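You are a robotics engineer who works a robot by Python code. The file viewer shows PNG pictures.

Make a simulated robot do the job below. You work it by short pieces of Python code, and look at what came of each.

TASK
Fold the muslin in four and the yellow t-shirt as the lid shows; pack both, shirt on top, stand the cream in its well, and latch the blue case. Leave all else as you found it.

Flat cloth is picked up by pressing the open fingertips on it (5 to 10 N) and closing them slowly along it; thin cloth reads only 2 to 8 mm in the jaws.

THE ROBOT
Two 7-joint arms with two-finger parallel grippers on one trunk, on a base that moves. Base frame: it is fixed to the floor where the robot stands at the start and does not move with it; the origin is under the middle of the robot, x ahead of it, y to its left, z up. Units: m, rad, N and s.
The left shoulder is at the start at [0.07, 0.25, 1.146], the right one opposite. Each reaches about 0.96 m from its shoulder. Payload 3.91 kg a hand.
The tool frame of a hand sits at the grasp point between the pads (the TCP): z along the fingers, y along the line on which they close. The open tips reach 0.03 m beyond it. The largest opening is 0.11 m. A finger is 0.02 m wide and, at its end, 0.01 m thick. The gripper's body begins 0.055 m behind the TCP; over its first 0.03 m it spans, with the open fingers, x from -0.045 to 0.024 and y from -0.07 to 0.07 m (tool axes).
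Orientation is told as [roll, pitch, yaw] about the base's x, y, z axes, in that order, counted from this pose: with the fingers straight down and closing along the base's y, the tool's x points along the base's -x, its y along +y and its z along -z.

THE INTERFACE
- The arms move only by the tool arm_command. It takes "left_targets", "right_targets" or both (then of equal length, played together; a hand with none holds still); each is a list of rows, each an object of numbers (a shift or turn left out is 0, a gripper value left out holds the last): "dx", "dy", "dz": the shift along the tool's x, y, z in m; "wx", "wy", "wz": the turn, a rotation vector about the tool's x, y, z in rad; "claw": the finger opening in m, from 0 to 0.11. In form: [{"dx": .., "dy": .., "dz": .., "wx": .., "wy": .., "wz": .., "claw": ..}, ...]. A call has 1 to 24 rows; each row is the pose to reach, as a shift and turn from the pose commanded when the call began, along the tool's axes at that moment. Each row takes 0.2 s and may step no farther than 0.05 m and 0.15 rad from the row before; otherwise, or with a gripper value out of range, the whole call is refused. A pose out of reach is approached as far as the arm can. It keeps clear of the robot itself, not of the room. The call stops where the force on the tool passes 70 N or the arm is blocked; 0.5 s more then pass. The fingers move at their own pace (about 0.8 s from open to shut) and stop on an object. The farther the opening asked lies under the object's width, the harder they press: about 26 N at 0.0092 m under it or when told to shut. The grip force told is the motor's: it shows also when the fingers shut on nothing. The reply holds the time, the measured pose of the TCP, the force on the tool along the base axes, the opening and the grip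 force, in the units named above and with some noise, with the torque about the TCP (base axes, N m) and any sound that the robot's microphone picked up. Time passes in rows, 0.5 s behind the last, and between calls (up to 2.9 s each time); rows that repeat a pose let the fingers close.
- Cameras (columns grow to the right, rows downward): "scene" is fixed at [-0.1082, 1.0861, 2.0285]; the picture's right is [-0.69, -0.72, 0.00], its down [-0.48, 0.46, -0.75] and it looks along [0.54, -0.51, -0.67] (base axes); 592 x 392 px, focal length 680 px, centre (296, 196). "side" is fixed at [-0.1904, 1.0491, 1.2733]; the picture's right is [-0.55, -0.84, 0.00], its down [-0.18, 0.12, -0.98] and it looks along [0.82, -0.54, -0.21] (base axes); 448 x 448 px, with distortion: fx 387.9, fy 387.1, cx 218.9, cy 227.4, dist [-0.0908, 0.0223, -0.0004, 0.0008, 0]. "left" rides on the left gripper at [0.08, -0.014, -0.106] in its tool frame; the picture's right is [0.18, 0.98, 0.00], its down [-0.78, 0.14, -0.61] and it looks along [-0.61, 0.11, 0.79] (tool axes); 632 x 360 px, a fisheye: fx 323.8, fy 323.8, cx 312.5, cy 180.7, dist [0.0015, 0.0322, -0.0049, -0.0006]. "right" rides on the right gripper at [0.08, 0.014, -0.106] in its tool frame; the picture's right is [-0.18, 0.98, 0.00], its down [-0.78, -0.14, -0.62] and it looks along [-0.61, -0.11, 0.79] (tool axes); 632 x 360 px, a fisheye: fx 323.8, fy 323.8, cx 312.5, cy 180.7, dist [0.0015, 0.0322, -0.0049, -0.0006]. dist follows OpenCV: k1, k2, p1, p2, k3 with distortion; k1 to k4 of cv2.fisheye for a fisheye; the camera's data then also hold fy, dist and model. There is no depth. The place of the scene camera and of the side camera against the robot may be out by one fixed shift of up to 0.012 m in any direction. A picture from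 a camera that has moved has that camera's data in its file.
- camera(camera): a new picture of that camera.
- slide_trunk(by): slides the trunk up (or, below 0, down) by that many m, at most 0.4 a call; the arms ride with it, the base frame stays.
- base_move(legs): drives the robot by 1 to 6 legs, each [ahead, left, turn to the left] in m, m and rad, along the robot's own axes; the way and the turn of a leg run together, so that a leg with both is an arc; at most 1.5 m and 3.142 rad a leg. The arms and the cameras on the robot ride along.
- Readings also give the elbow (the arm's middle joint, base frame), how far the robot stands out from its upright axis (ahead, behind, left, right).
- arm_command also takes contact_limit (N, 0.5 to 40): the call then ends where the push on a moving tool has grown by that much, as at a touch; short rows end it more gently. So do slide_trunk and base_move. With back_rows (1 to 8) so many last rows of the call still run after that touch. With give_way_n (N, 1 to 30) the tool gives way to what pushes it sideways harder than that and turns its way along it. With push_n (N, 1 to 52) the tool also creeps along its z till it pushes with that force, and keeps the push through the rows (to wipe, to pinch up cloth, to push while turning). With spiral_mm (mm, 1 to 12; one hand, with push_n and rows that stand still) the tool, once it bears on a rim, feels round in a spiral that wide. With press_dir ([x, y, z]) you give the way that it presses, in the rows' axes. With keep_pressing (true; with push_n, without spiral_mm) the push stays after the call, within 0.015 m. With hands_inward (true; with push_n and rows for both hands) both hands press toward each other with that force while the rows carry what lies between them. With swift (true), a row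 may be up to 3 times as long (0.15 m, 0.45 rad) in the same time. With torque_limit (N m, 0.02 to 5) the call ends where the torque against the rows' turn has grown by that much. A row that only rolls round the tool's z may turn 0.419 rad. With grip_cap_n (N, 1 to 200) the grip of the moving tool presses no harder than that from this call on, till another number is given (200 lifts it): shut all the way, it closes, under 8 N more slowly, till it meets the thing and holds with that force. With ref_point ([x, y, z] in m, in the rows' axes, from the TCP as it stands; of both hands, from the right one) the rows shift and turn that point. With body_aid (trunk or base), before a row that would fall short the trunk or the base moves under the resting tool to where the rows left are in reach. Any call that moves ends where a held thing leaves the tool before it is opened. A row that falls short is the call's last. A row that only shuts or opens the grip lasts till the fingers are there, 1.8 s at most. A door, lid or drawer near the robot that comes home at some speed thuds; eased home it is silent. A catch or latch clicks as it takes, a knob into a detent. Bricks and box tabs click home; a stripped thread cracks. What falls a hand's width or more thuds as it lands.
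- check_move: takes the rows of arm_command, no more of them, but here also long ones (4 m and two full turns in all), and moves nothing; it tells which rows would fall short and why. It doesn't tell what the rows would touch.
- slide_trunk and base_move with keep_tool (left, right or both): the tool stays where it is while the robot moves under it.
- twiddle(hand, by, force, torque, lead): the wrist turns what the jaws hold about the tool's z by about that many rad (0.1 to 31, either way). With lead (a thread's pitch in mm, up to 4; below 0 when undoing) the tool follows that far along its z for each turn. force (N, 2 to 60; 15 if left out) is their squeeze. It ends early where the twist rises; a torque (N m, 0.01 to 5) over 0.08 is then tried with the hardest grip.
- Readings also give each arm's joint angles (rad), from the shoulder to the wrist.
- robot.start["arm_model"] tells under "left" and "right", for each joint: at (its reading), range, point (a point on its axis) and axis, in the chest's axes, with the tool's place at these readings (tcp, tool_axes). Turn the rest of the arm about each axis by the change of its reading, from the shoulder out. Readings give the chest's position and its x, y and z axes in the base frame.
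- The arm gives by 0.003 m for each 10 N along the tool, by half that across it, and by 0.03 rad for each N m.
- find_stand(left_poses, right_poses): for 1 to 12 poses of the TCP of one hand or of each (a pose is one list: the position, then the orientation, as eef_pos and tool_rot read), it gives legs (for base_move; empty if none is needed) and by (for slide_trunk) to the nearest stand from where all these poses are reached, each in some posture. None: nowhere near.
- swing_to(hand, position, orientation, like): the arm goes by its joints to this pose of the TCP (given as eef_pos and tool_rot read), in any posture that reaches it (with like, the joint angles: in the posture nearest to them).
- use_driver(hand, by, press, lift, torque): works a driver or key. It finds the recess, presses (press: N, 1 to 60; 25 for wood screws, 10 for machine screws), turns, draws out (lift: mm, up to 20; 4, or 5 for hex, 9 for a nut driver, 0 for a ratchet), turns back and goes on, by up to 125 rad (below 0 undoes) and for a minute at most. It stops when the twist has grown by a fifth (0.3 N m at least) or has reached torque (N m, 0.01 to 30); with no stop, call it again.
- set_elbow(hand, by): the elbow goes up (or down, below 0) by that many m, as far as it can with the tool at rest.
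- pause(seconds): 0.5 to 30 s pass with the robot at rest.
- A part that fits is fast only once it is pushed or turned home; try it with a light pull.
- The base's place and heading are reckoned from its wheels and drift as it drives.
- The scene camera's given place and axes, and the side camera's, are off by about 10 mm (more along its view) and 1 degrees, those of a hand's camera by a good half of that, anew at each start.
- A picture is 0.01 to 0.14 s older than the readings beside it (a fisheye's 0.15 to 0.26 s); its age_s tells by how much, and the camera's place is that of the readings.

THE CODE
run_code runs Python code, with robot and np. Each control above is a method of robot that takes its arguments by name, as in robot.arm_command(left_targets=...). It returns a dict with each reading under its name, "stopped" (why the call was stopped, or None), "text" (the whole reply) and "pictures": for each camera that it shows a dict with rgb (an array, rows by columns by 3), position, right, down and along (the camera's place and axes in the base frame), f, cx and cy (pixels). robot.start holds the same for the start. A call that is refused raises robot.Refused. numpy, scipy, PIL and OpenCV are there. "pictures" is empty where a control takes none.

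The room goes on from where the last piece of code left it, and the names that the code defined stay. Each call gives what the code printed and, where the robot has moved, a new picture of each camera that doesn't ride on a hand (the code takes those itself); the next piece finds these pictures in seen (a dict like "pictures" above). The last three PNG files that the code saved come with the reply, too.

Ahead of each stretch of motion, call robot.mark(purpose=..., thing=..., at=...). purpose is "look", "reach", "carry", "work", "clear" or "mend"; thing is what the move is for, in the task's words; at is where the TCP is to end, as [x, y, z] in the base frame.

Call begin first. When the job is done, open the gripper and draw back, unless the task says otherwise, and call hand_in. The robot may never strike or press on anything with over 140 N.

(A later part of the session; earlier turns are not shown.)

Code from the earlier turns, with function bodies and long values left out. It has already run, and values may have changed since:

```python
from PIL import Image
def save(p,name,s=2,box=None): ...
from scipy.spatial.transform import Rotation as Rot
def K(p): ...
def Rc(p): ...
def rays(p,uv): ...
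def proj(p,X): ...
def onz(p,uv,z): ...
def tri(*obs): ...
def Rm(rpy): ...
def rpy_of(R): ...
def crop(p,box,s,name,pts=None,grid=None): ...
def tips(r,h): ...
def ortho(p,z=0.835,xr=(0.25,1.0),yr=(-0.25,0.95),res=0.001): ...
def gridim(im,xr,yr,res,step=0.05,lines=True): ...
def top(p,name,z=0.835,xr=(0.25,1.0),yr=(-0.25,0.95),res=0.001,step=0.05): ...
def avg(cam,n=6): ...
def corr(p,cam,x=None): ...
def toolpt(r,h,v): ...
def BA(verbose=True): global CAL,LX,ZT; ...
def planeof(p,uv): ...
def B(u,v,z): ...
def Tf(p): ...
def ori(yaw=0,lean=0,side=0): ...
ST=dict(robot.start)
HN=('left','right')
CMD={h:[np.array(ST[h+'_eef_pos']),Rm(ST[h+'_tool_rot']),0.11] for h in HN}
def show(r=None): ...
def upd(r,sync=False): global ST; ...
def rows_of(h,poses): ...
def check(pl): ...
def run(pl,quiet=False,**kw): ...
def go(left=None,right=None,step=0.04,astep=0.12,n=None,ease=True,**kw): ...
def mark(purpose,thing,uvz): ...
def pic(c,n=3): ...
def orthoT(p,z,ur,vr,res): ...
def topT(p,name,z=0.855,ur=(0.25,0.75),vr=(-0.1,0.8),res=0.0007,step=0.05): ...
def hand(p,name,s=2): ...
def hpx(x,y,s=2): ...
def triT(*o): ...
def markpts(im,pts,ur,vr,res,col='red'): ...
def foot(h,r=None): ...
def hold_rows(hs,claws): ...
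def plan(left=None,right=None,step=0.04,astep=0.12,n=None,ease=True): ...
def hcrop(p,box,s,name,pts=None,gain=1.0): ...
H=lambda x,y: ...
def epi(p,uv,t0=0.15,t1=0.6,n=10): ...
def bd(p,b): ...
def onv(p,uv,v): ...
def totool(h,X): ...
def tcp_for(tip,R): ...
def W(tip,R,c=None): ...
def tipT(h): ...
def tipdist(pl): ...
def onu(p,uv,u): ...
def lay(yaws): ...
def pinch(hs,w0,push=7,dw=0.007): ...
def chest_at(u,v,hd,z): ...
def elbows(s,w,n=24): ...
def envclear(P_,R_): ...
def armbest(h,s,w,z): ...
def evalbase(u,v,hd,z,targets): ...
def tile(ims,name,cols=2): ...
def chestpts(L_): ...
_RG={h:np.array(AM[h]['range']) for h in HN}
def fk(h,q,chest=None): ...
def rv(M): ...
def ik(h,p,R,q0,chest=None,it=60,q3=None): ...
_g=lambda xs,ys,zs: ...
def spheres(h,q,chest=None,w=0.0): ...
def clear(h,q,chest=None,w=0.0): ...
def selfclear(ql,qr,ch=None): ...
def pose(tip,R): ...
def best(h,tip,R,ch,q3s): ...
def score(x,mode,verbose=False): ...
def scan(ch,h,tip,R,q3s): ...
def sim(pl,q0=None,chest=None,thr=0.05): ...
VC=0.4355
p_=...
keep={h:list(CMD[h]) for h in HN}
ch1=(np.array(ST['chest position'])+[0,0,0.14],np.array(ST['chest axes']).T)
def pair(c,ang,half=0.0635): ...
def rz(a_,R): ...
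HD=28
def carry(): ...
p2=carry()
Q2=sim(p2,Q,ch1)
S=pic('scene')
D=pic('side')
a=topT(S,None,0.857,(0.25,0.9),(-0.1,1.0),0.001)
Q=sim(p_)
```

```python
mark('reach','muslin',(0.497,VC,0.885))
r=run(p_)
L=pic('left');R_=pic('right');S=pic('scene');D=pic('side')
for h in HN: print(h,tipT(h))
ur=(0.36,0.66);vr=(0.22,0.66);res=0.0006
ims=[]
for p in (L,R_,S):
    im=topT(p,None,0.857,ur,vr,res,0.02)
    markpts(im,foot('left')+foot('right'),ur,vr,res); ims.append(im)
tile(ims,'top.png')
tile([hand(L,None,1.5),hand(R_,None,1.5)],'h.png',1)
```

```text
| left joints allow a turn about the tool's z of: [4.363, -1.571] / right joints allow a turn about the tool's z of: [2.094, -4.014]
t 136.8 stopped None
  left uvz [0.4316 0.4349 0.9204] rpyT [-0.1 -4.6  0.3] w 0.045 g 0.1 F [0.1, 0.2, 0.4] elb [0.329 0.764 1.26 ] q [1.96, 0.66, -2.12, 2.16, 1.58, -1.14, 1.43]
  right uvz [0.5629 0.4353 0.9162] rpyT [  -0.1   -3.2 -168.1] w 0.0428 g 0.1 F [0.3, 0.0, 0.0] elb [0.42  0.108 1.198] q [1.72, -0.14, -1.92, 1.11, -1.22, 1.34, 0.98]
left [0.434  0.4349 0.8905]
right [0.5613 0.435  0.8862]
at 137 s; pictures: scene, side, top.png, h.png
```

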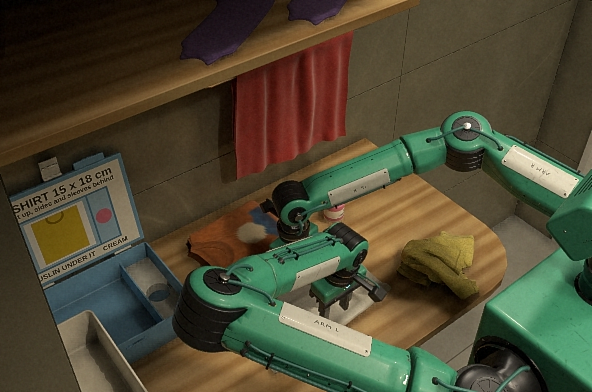

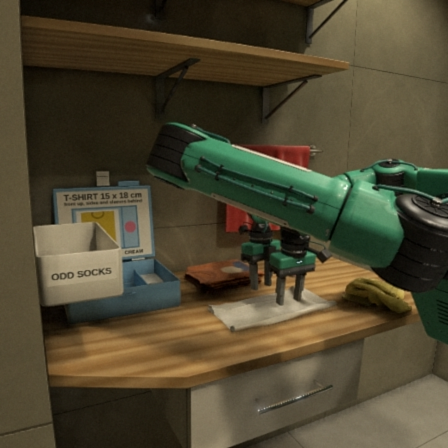

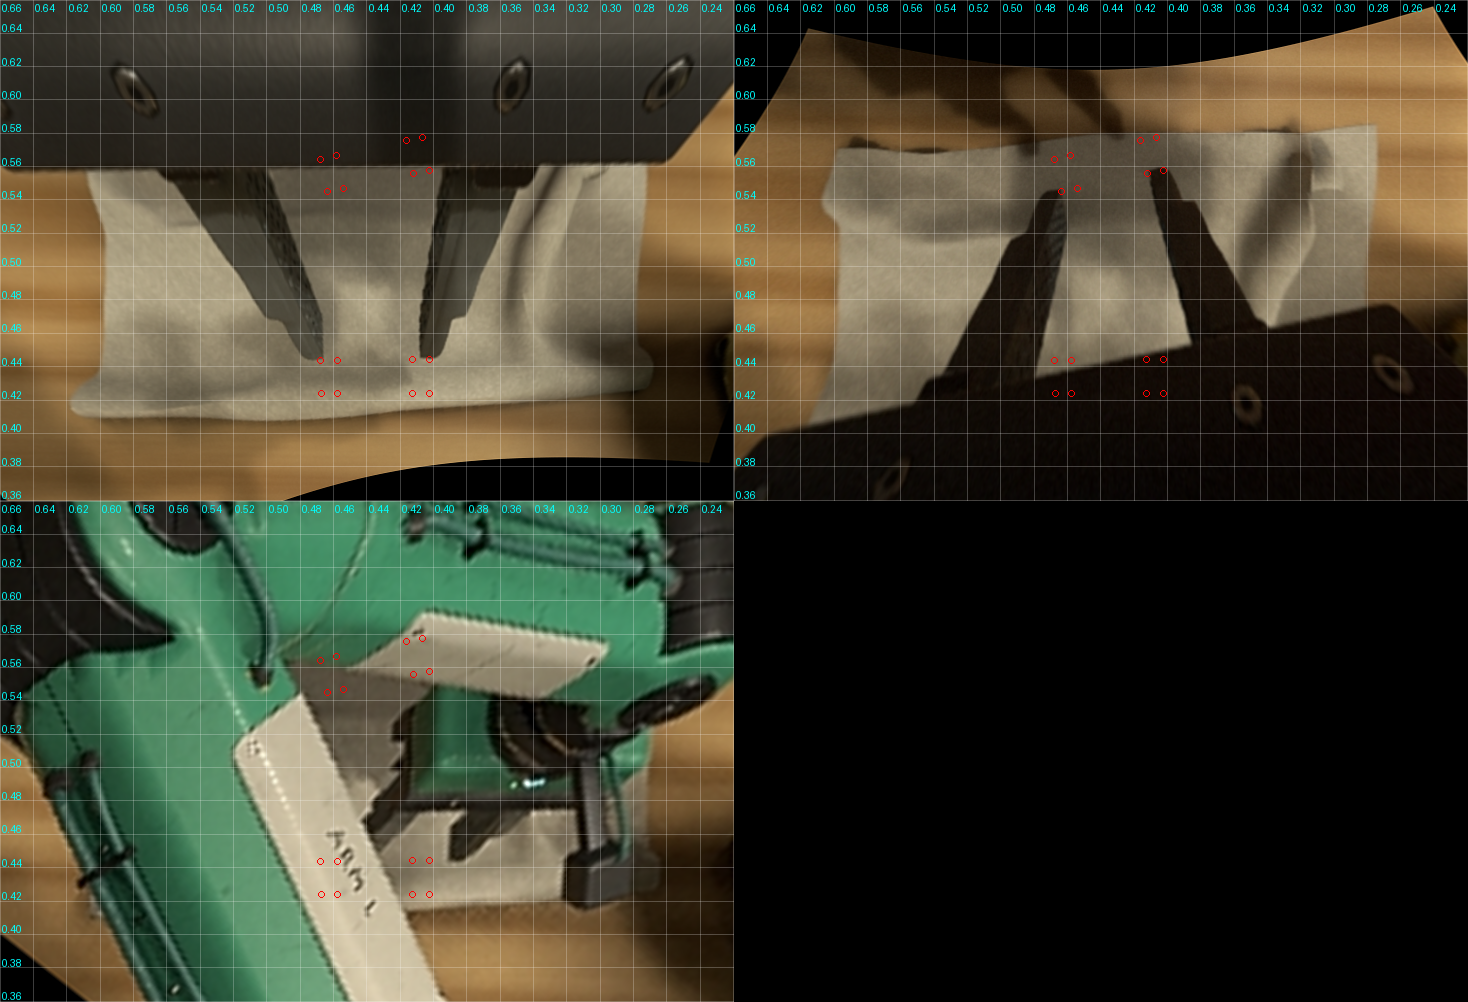

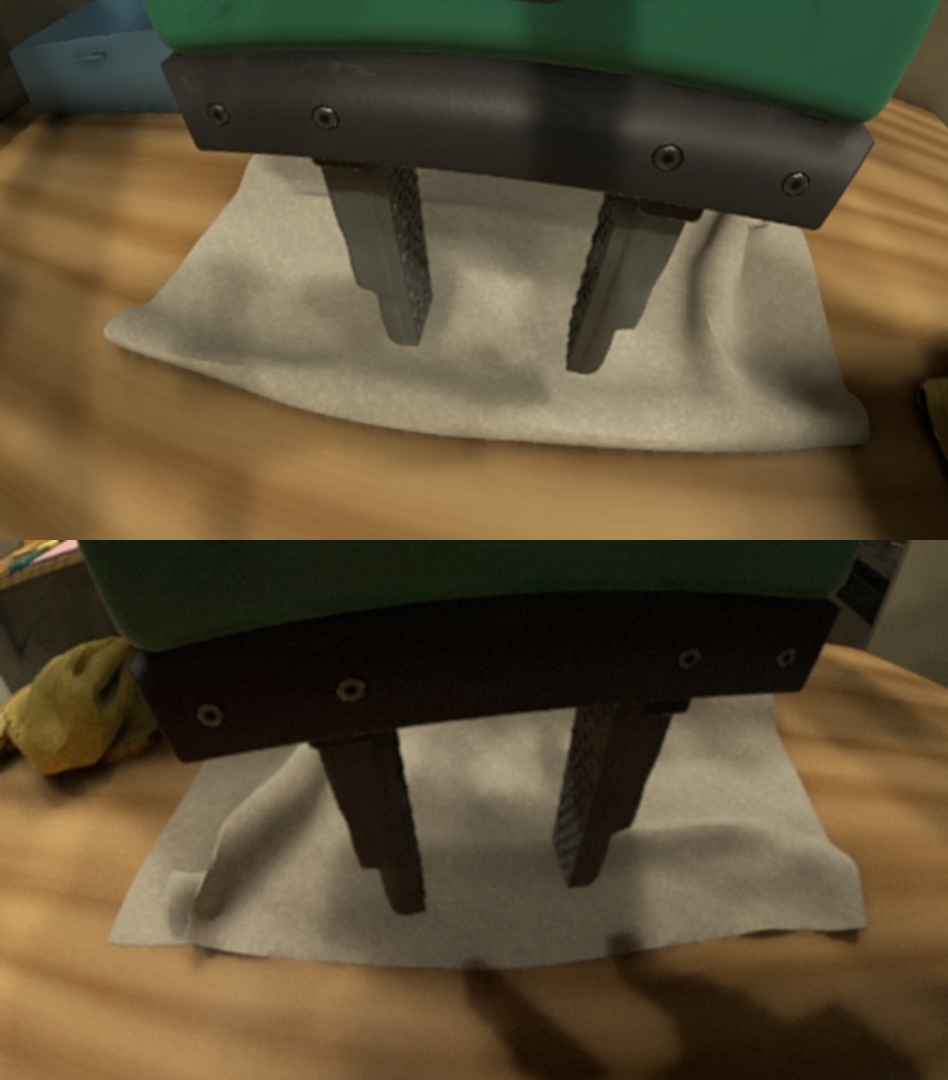

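```python
mark('reach','muslin',(0.497,VC,0.885))
r=go(left=[W((0.433,VC,0.862),ori(0,5,0),0.044)],right=[W((0.558,VC,0.862),ori(-170,-3),0.044)],step=0.012)
mark('work','muslin',(0.497,VC,0.885))
try:
    r=pinch(['left','right'],0.044)
except robot.Refused as e: print('refused',e)
for h in HN: print(h,tipT(h))
L=pic('left');R_=pic('right');S=pic('scene');D=pic('side')
tile([hand(L,None,1.5),hand(R_,None,1.5)],'h.png',1)
crop(D,(180,240,380,360),5,'d.png')
```

```text
| left joints allow a turn about the tool's z of: [4.363, -1.571] / right joints allow a turn about the tool's z of: [2.094, -4.014]
t 138.2 stopped None
  left uvz [0.4321 0.4349 0.8923] rpyT [-0.1 -4.6  0.3] w 0.044 g 0.1 F [-0.1, 0.1, 0.4] elb [0.338 0.758 1.247] q [1.92, 0.64, -2.15, 2.15, 1.52, -1.1, 1.45]
  right uvz [0.5589 0.4352 0.8883] rpyT [  -0.1   -3.1 -170. ] w 0.0428 g 0.0 F [-0.2, 0.2, -0.1] elb [0.422 0.109 1.184] q [1.69, -0.14, -1.94, 1.12, -1.24, 1.3, 1.03]
  | left joints allow a turn about the tool's z of: [4.363, -1.571] / right joints allow a turn about the tool's z of: [2.094, -4.014]
t 141.9 stopped None
  left uvz [0.4332 0.4348 0.8842] rpyT [ 0.  -5.   0.2] w 0.0018 g 25.7 F [0.4, 0.0, 8.0] elb [0.341 0.757 1.241] q [1.9, 0.64, -2.16, 2.14, 1.49, -1.09, 1.46]
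  right uvz [0.5584 0.4349 0.8835] rpyT [  -0.1   -2.7 -170. ] w 0.002 g 24.1 F [-0.4, 0.3, 6.4] elb [0.422 0.109 1.181] q [1.68, -0.15, -1.95, 1.12, -1.25, 1.29, 1.03]
left [0.4358 0.4348 0.8543]
right [0.557  0.4347 0.8535]
at 142 s; pictures: scene, side, h.png, d.png
```

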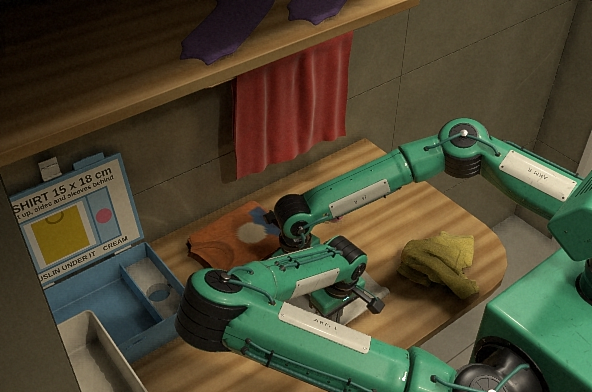

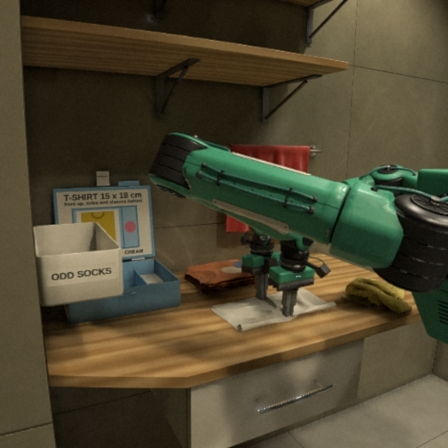

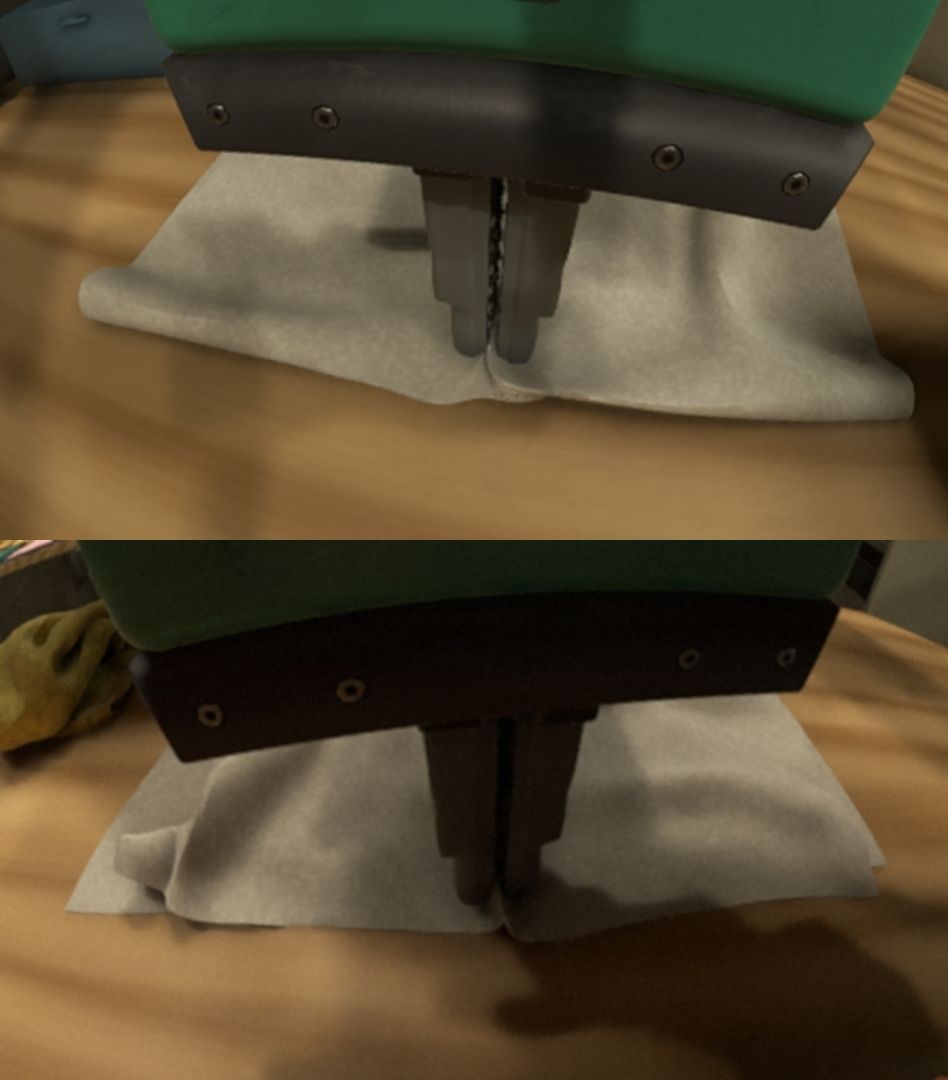

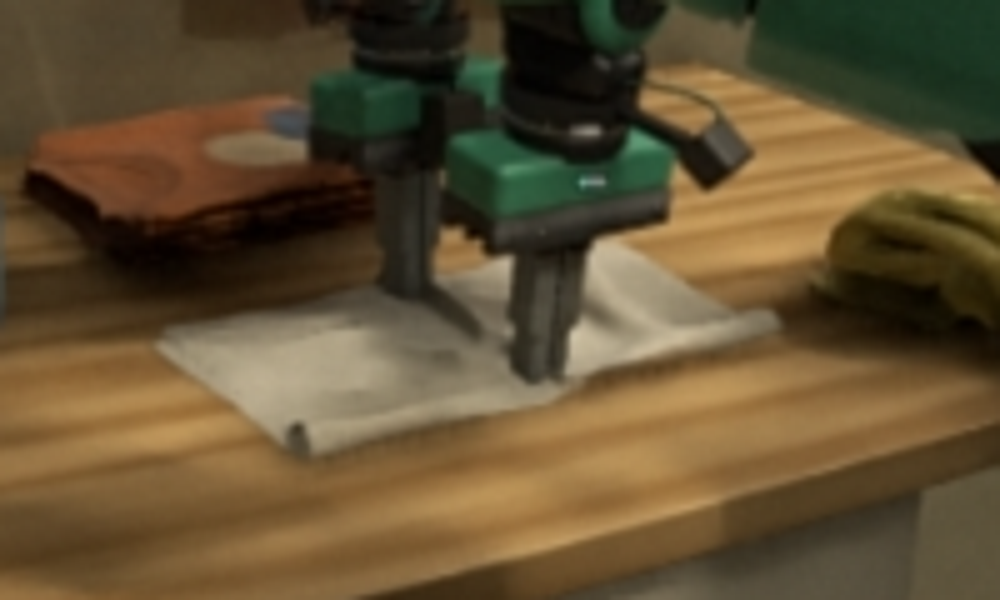

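```python
mark('work','muslin',(0.497,VC,1.075))
r=go(left=[W((0.435,VC,0.905),ori(0,5,0),0)],right=[W((0.5575,VC,0.905),ori(-170,-3),0)],step=0.015)
for h in HN: print(h,tipT(h))
L=pic('left');R_=pic('right');S=pic('scene');D=pic('side')
tile([hand(L,None,1.5),hand(R_,None,1.5)],'h.png',1)
crop(D,(180,220,380,360),5,'d.png')
```

```text
| left joints allow a turn about the tool's z of: [4.363, -1.571] / right joints allow a turn about the tool's z of: [2.094, -4.014]
t 143.0 stopped None
  left uvz [0.4325 0.4361 0.9325] rpyT [-0.  -4.7 -0.3] w 0.0018 g 25.5 F [0.0, 0.3, 0.1] elb [0.326 0.768 1.263] q [1.97, 0.67, -2.1, 2.16, 1.6, -1.17, 1.4]
  right uvz [0.5593 0.4354 0.9314] rpyT [  -0.4   -3.3 -170. ] w 0.002 g 24.4 F [0.0, 0.6, -0.2] elb [0.42  0.104 1.206] q [1.74, -0.13, -1.9, 1.13, -1.21, 1.35, 1.02]
left [0.435  0.4361 0.9026]
right [0.5576 0.4353 0.9014]
at 143 s; pictures: scene, side, h.png, d.png
```

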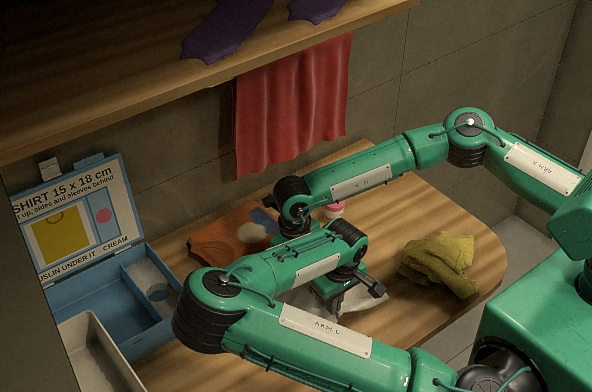

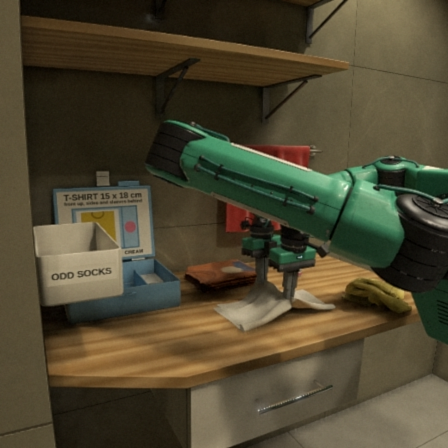

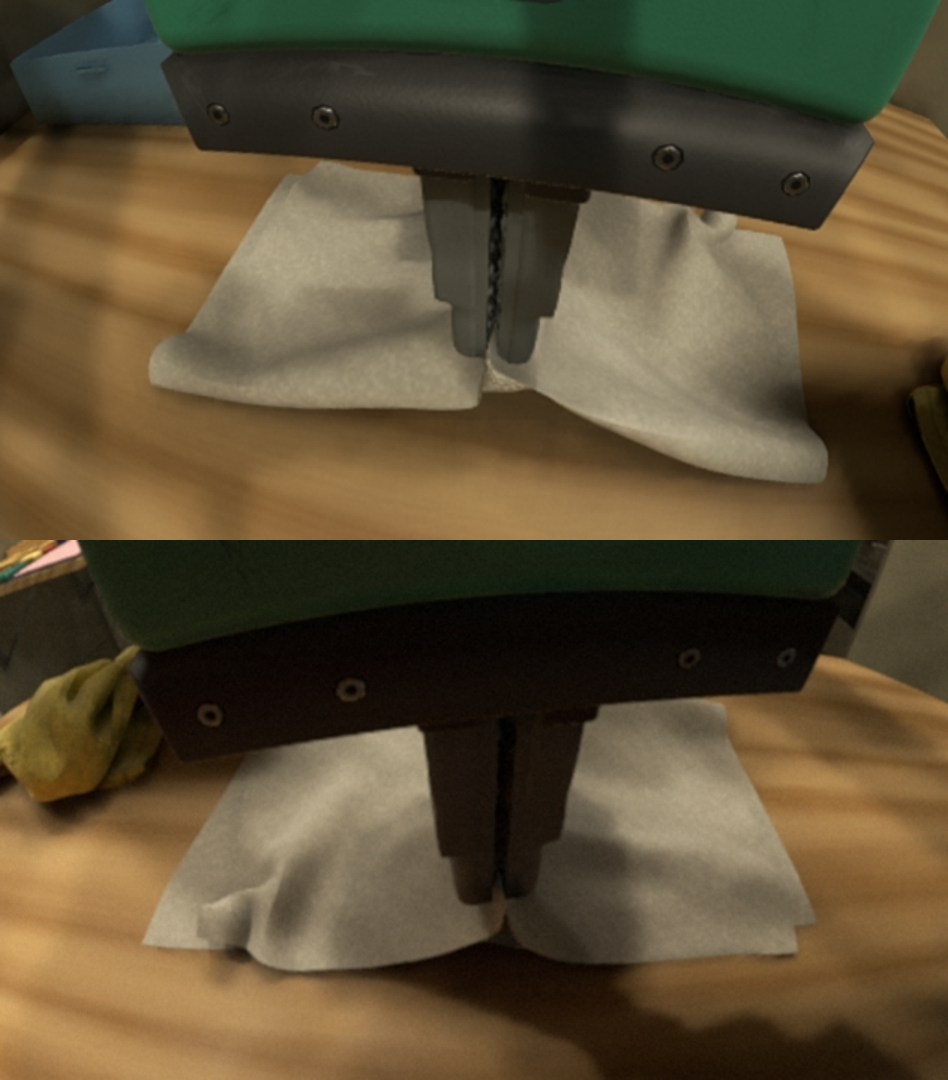

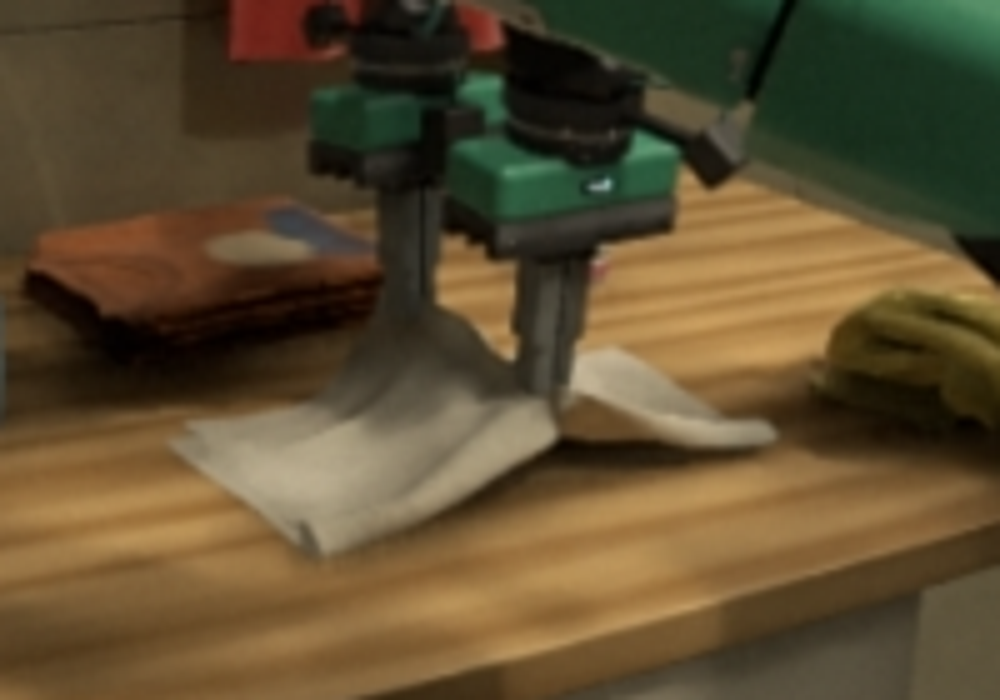

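```python
R_=pic('right',8);D=pic('side',8);L=pic('left',6)
hcrop(R_,(230,200,450,330),6,'h.png',gain=2.6)
crop(D,(205,265,345,340),9,'d.png')
hcrop(L,(230,180,450,320),6,'l.png',gain=1.4)
```

```text
at 143 s; pictures: h.png, d.png, l.png
```

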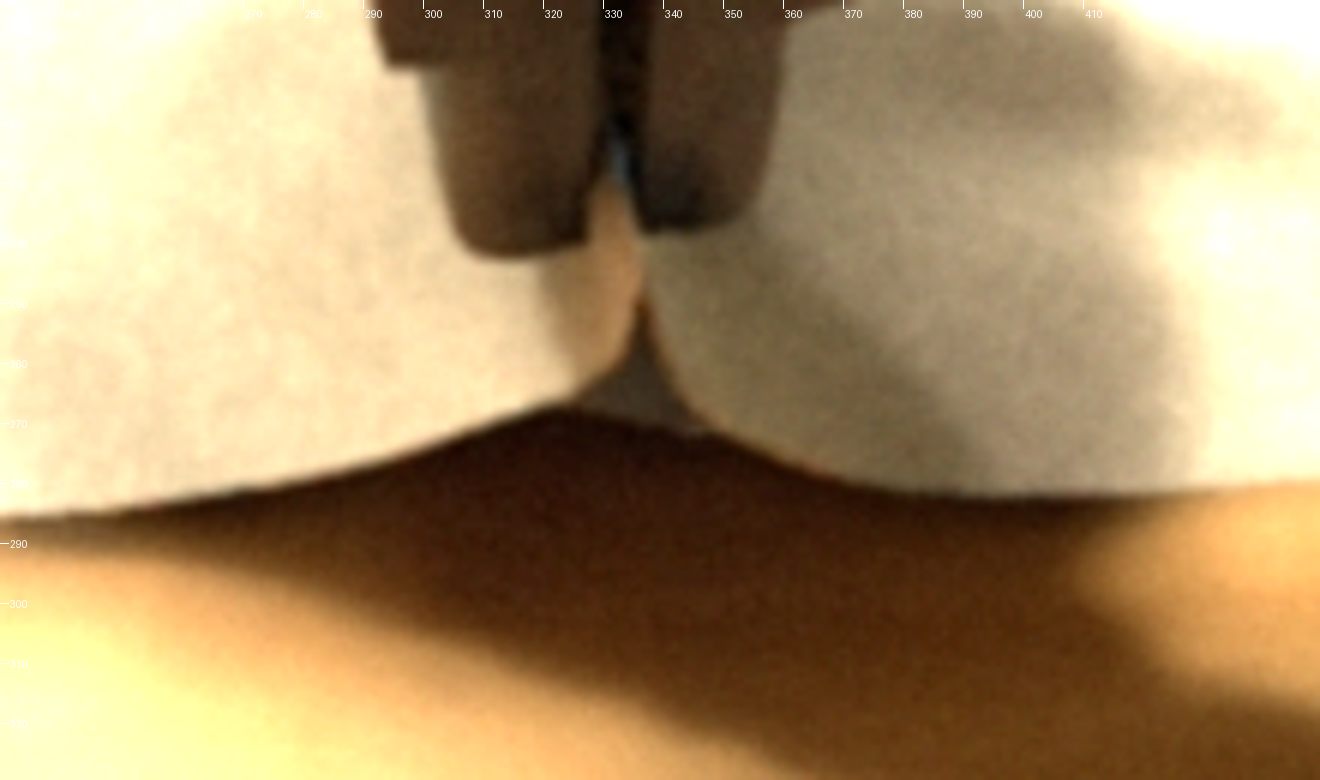

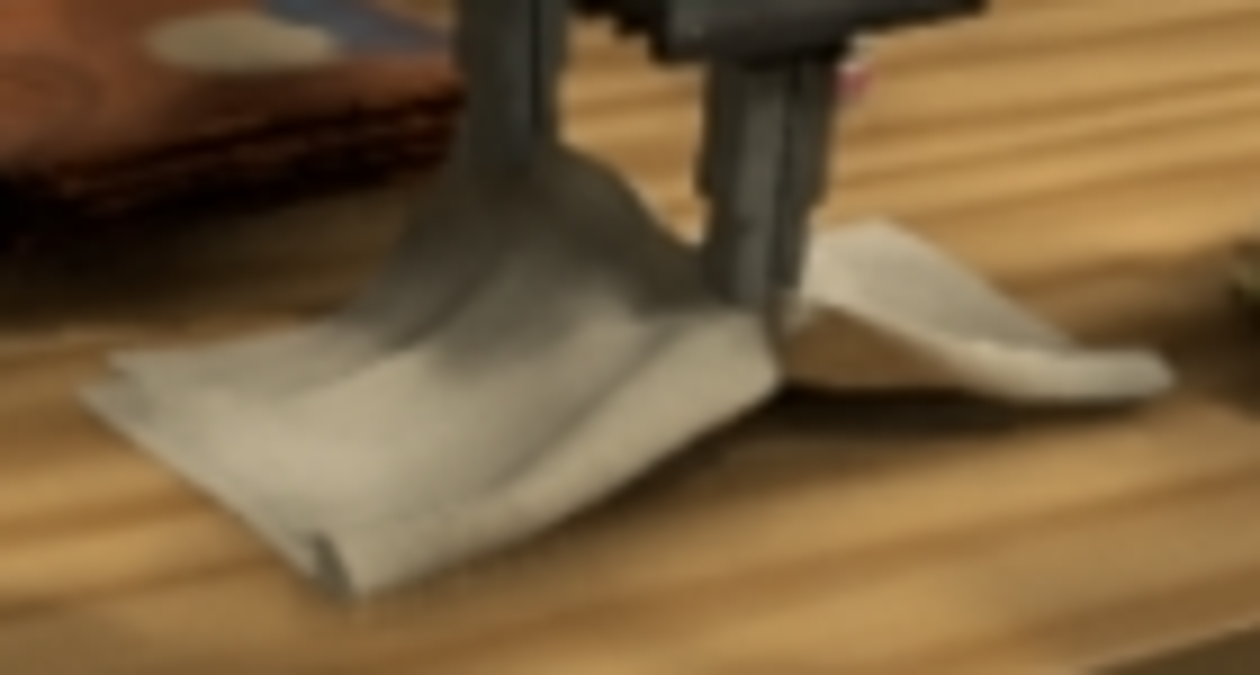

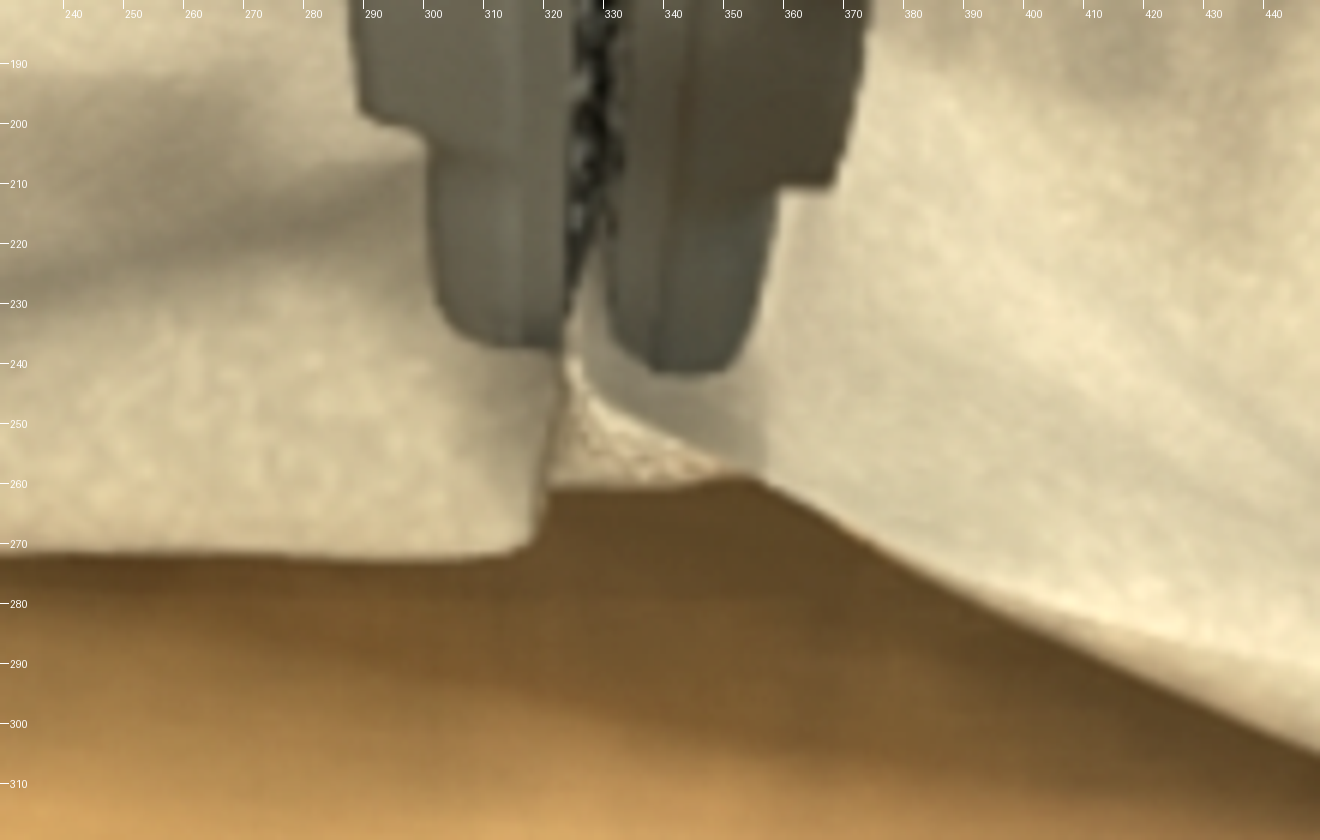

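```python
for z in (0.853,0.87,0.885): print(z,Tf(onz(R_,[H(335,270)],z)))
# earlier pictures (pinched, on the table): shift the camera down
def shifted(p,d): q=dict(p); q['position']=p['position']+B(*d)-B(0,0,0); return q
R0_=shifted(R_,(-0.0009,-0.0005,0.8835-0.9314)); L0_=shifted(L,(0.0007,-0.0013,0.8842-0.9325))
f=lambda x,y:H(x/1.5,y/1.5)
print('pinched R',Tf(onz(R0_,[f(877,890-540),f(885,862-540),f(67,910-540),f(115,850-540)],0.855)))
print('pinched L',Tf(onz(L0_,[f(82,305),f(913,400)],0.858)))
print('now R',Tf(onz(R_,[f(797,953-540),f(815,920-540),f(143,943-540),f(197,915-540)],0.855)))
print('now L',Tf(onz(L,[f(151,375),f(826,468),f(286,175),f(320,162),f(782,237)],0.857)))
R1_=shifted(R_,(0.0036,0,0.9162-0.9314))
print('before R',Tf(onz(R1_,[f(866,925-540),f(108,942-540)],0.855)))
ur=(0.36,0.66);vr=(0.22,0.66);res=0.0006
tile([markpts(topT(p,None,0.855,ur,vr,res,0.02),foot('left')+foot('right'),ur,vr,res) for p in (L,R_)],'top.png')
```

```text
0.853 [[0.5585 0.4409 0.853 ]]
0.87 [[0.5664 0.44   0.87  ]]
0.885 [[0.5734 0.4393 0.885 ]]
pinched R [[0.5711 0.5794 0.855 ]
 [0.559  0.5918 0.855 ]
 [0.5785 0.279  0.855 ]
 [0.5501 0.2899 0.855 ]]
pinched L [[0.4089 0.5929 0.858 ]
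 [0.426  0.2782 0.858 ]]
now R [[0.573  0.5695 0.855 ]
 [0.5581 0.5864 0.855 ]
 [0.5679 0.2807 0.855 ]
 [0.5511 0.3056 0.855 ]]
now L [[0.4087 0.5867 0.857 ]
 [0.4193 0.2885 0.857 ]
 [0.5572 0.5846 0.857 ]
 [0.5735 0.5678 0.857 ]
 [0.5644 0.2775 0.857 ]]
before R [[0.5747 0.6012 0.855 ]
 [0.5797 0.2743 0.855 ]]
at 143 s; pictures: top.png
```

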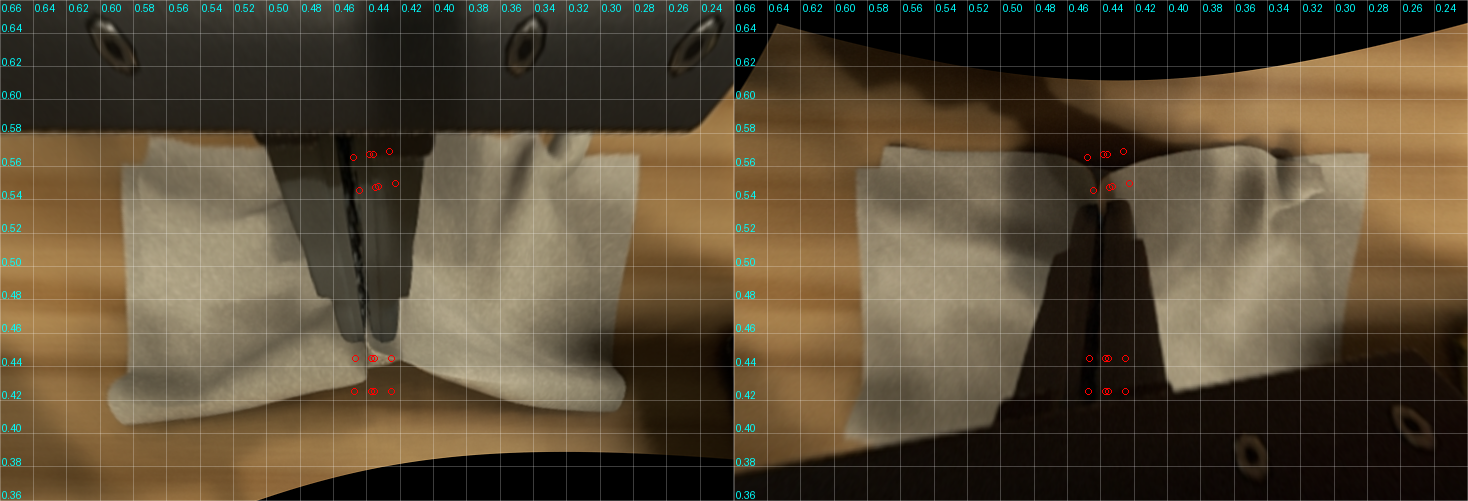

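```python
p_=plan(right=[W((0.556,VC,0.893),ori(-172,-3),0.06),W((0.549,VC,0.877),ori(-174,-3),0.08),W((0.547,VC,0.866),ori(-175,-3),0.08)],step=0.012)
Q=sim(p_); print(len(p_['right']))
mark('mend','muslin',(0.547,VC,0.885))
r=run(p_)
R_=pic('right',6);D=pic('side');L=pic('left')
hcrop(R_,(100,120,560,340),3,'h.png',gain=1.8)
crop(D,(205,255,345,340),8,'d.png')
hand(L,'l.png')
```

```text
right elbow [0.42 0.11 1.19] q [ 1.7  -0.14 -1.94  1.15 -1.23  1.29  1.13] err 0.0002 lim {} {}
  self (0.036, 'wrist', 'fore')
5
  | right joints allow a turn about the tool's z of: [1.92, -4.014]
t 144.5 stopped None
  left uvz [0.4328 0.4359 0.9322] rpyT [-0.  -4.7 -0.2] w 0.0018 g 25.5 F [-0.1, 0.3, -0.1] elb [0.326 0.767 1.263] q [1.97, 0.67, -2.1, 2.16, 1.6, -1.16, 1.41]
  right uvz [0.5489 0.4358 0.8921] rpyT [  -0.1   -3.6 -175.2] w 0.08 g 0.1 F [-0.2, -0.2, 0.0] elb [0.422 0.105 1.188] q [1.7, -0.14, -1.94, 1.16, -1.23, 1.29, 1.14]
at 144 s; pictures: scene, side, h.png, d.png, l.png
```

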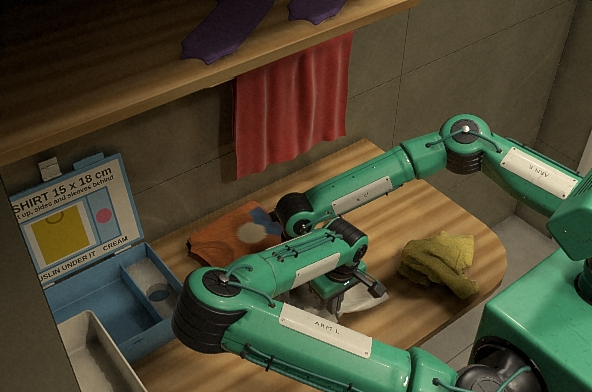

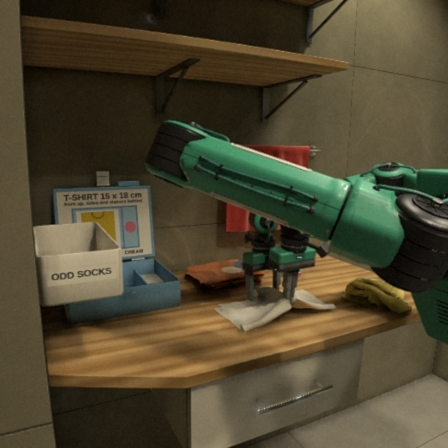

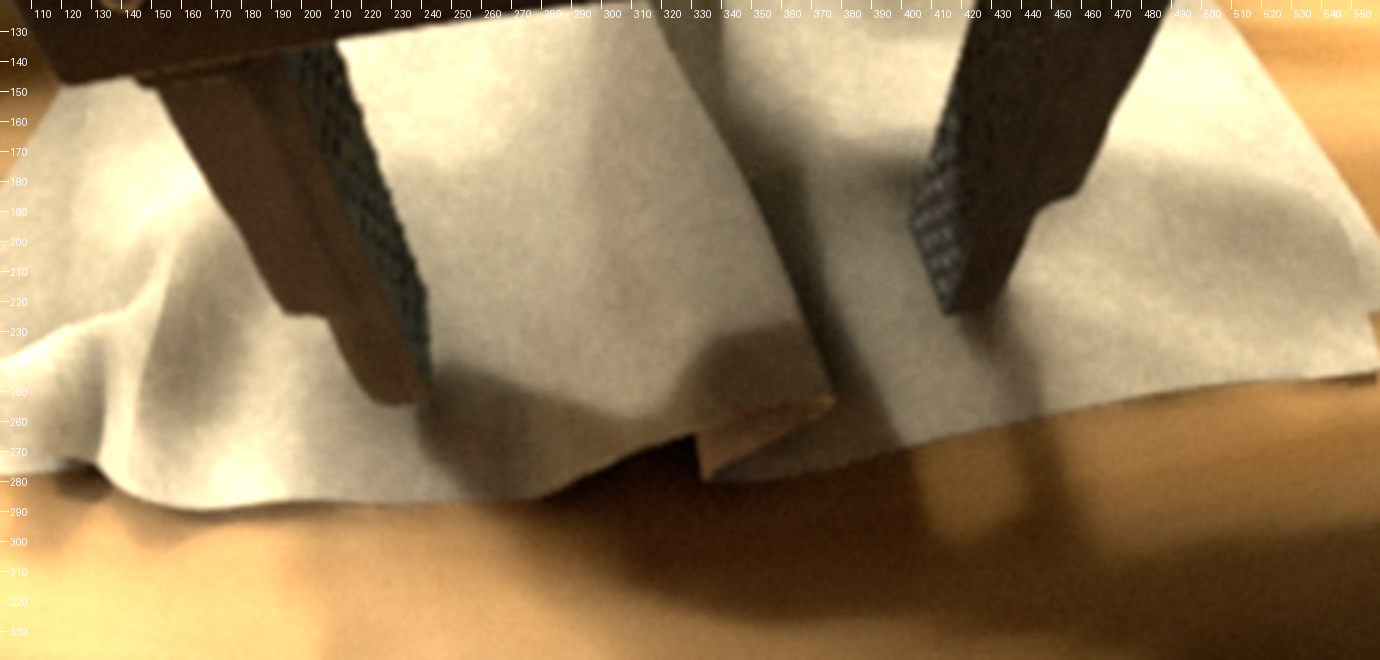

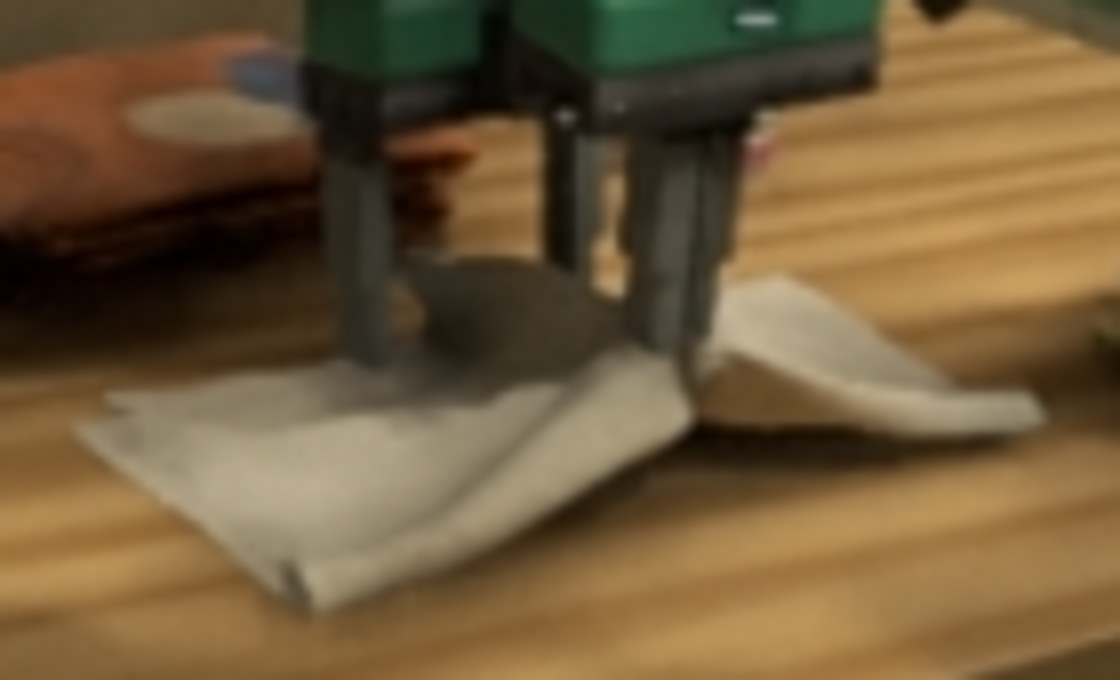

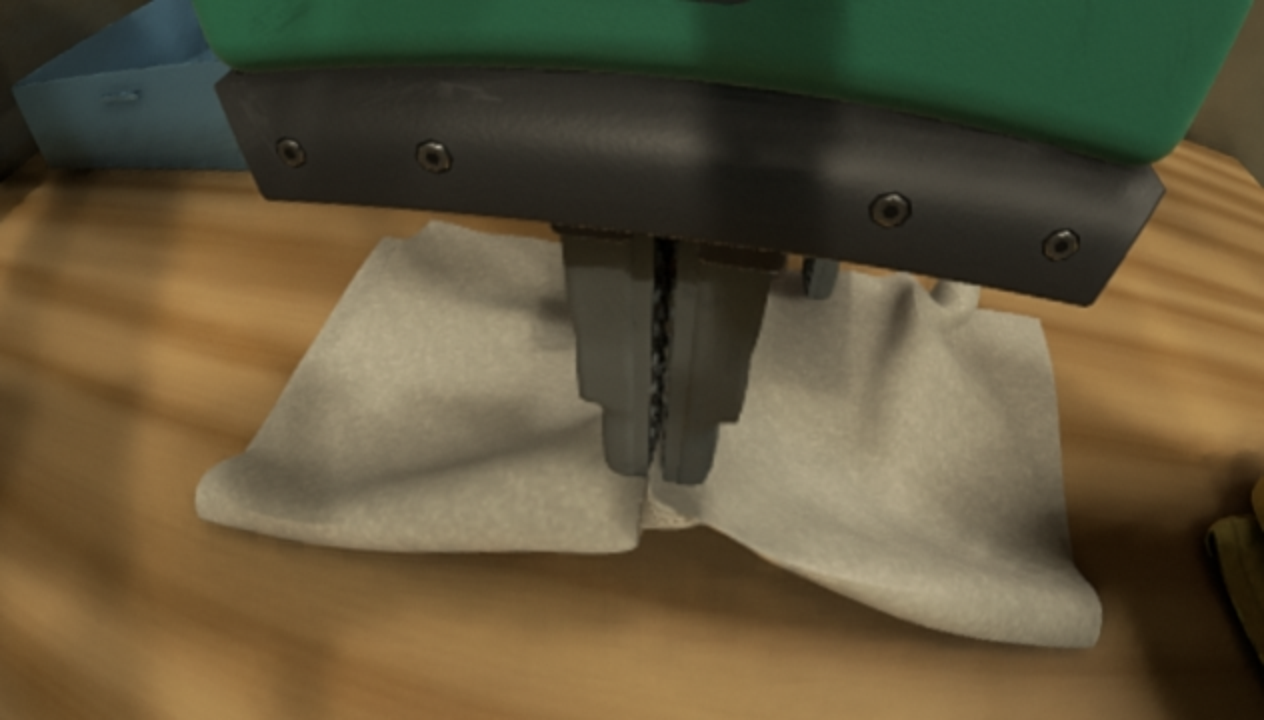

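```python
print(Tf(onz(R_,[H(325,266),H(335,279)],0.853)))
mark('mend','muslin',(0.547,VC,0.885))
r=pinch(['right'],0.08,push=8,dw=0.007)
R_=pic('right',6);D=pic('side');L=pic('left')
hand(R_,'r.png')
hcrop(R_,(230,190,450,320),6,'h.png',gain=2.2)
ur=(0.36,0.66);vr=(0.22,0.66);res=0.0006
tile([markpts(topT(p,None,0.855,ur,vr,res,0.02),foot('left')+foot('right'),ur,vr,res) for p in (L,R_)],'top.png')
```

```text
[[0.564  0.4328 0.853 ]
 [0.5711 0.4366 0.853 ]]
  | right joints allow a turn about the tool's z of: [1.92, -4.014]
t 148.8 stopped None
  left uvz [0.4325 0.4359 0.9323] rpyT [ 0.  -4.8 -0.2] w 0.0018 g 25.5 F [-0.1, 0.3, 0.2] elb [0.326 0.767 1.263] q [1.97, 0.67, -2.1, 2.16, 1.6, -1.16, 1.4]
  right uvz [0.5481 0.4352 0.8836] rpyT [  -0.5   -3.4 -175.3] w 0.0032 g 17.9 F [-0.3, 0.3, 8.3] elb [0.423 0.104 1.183] q [1.68, -0.13, -1.95, 1.16, -1.24, 1.28, 1.14]
at 149 s; pictures: scene, side, r.png, h.png, top.png
```

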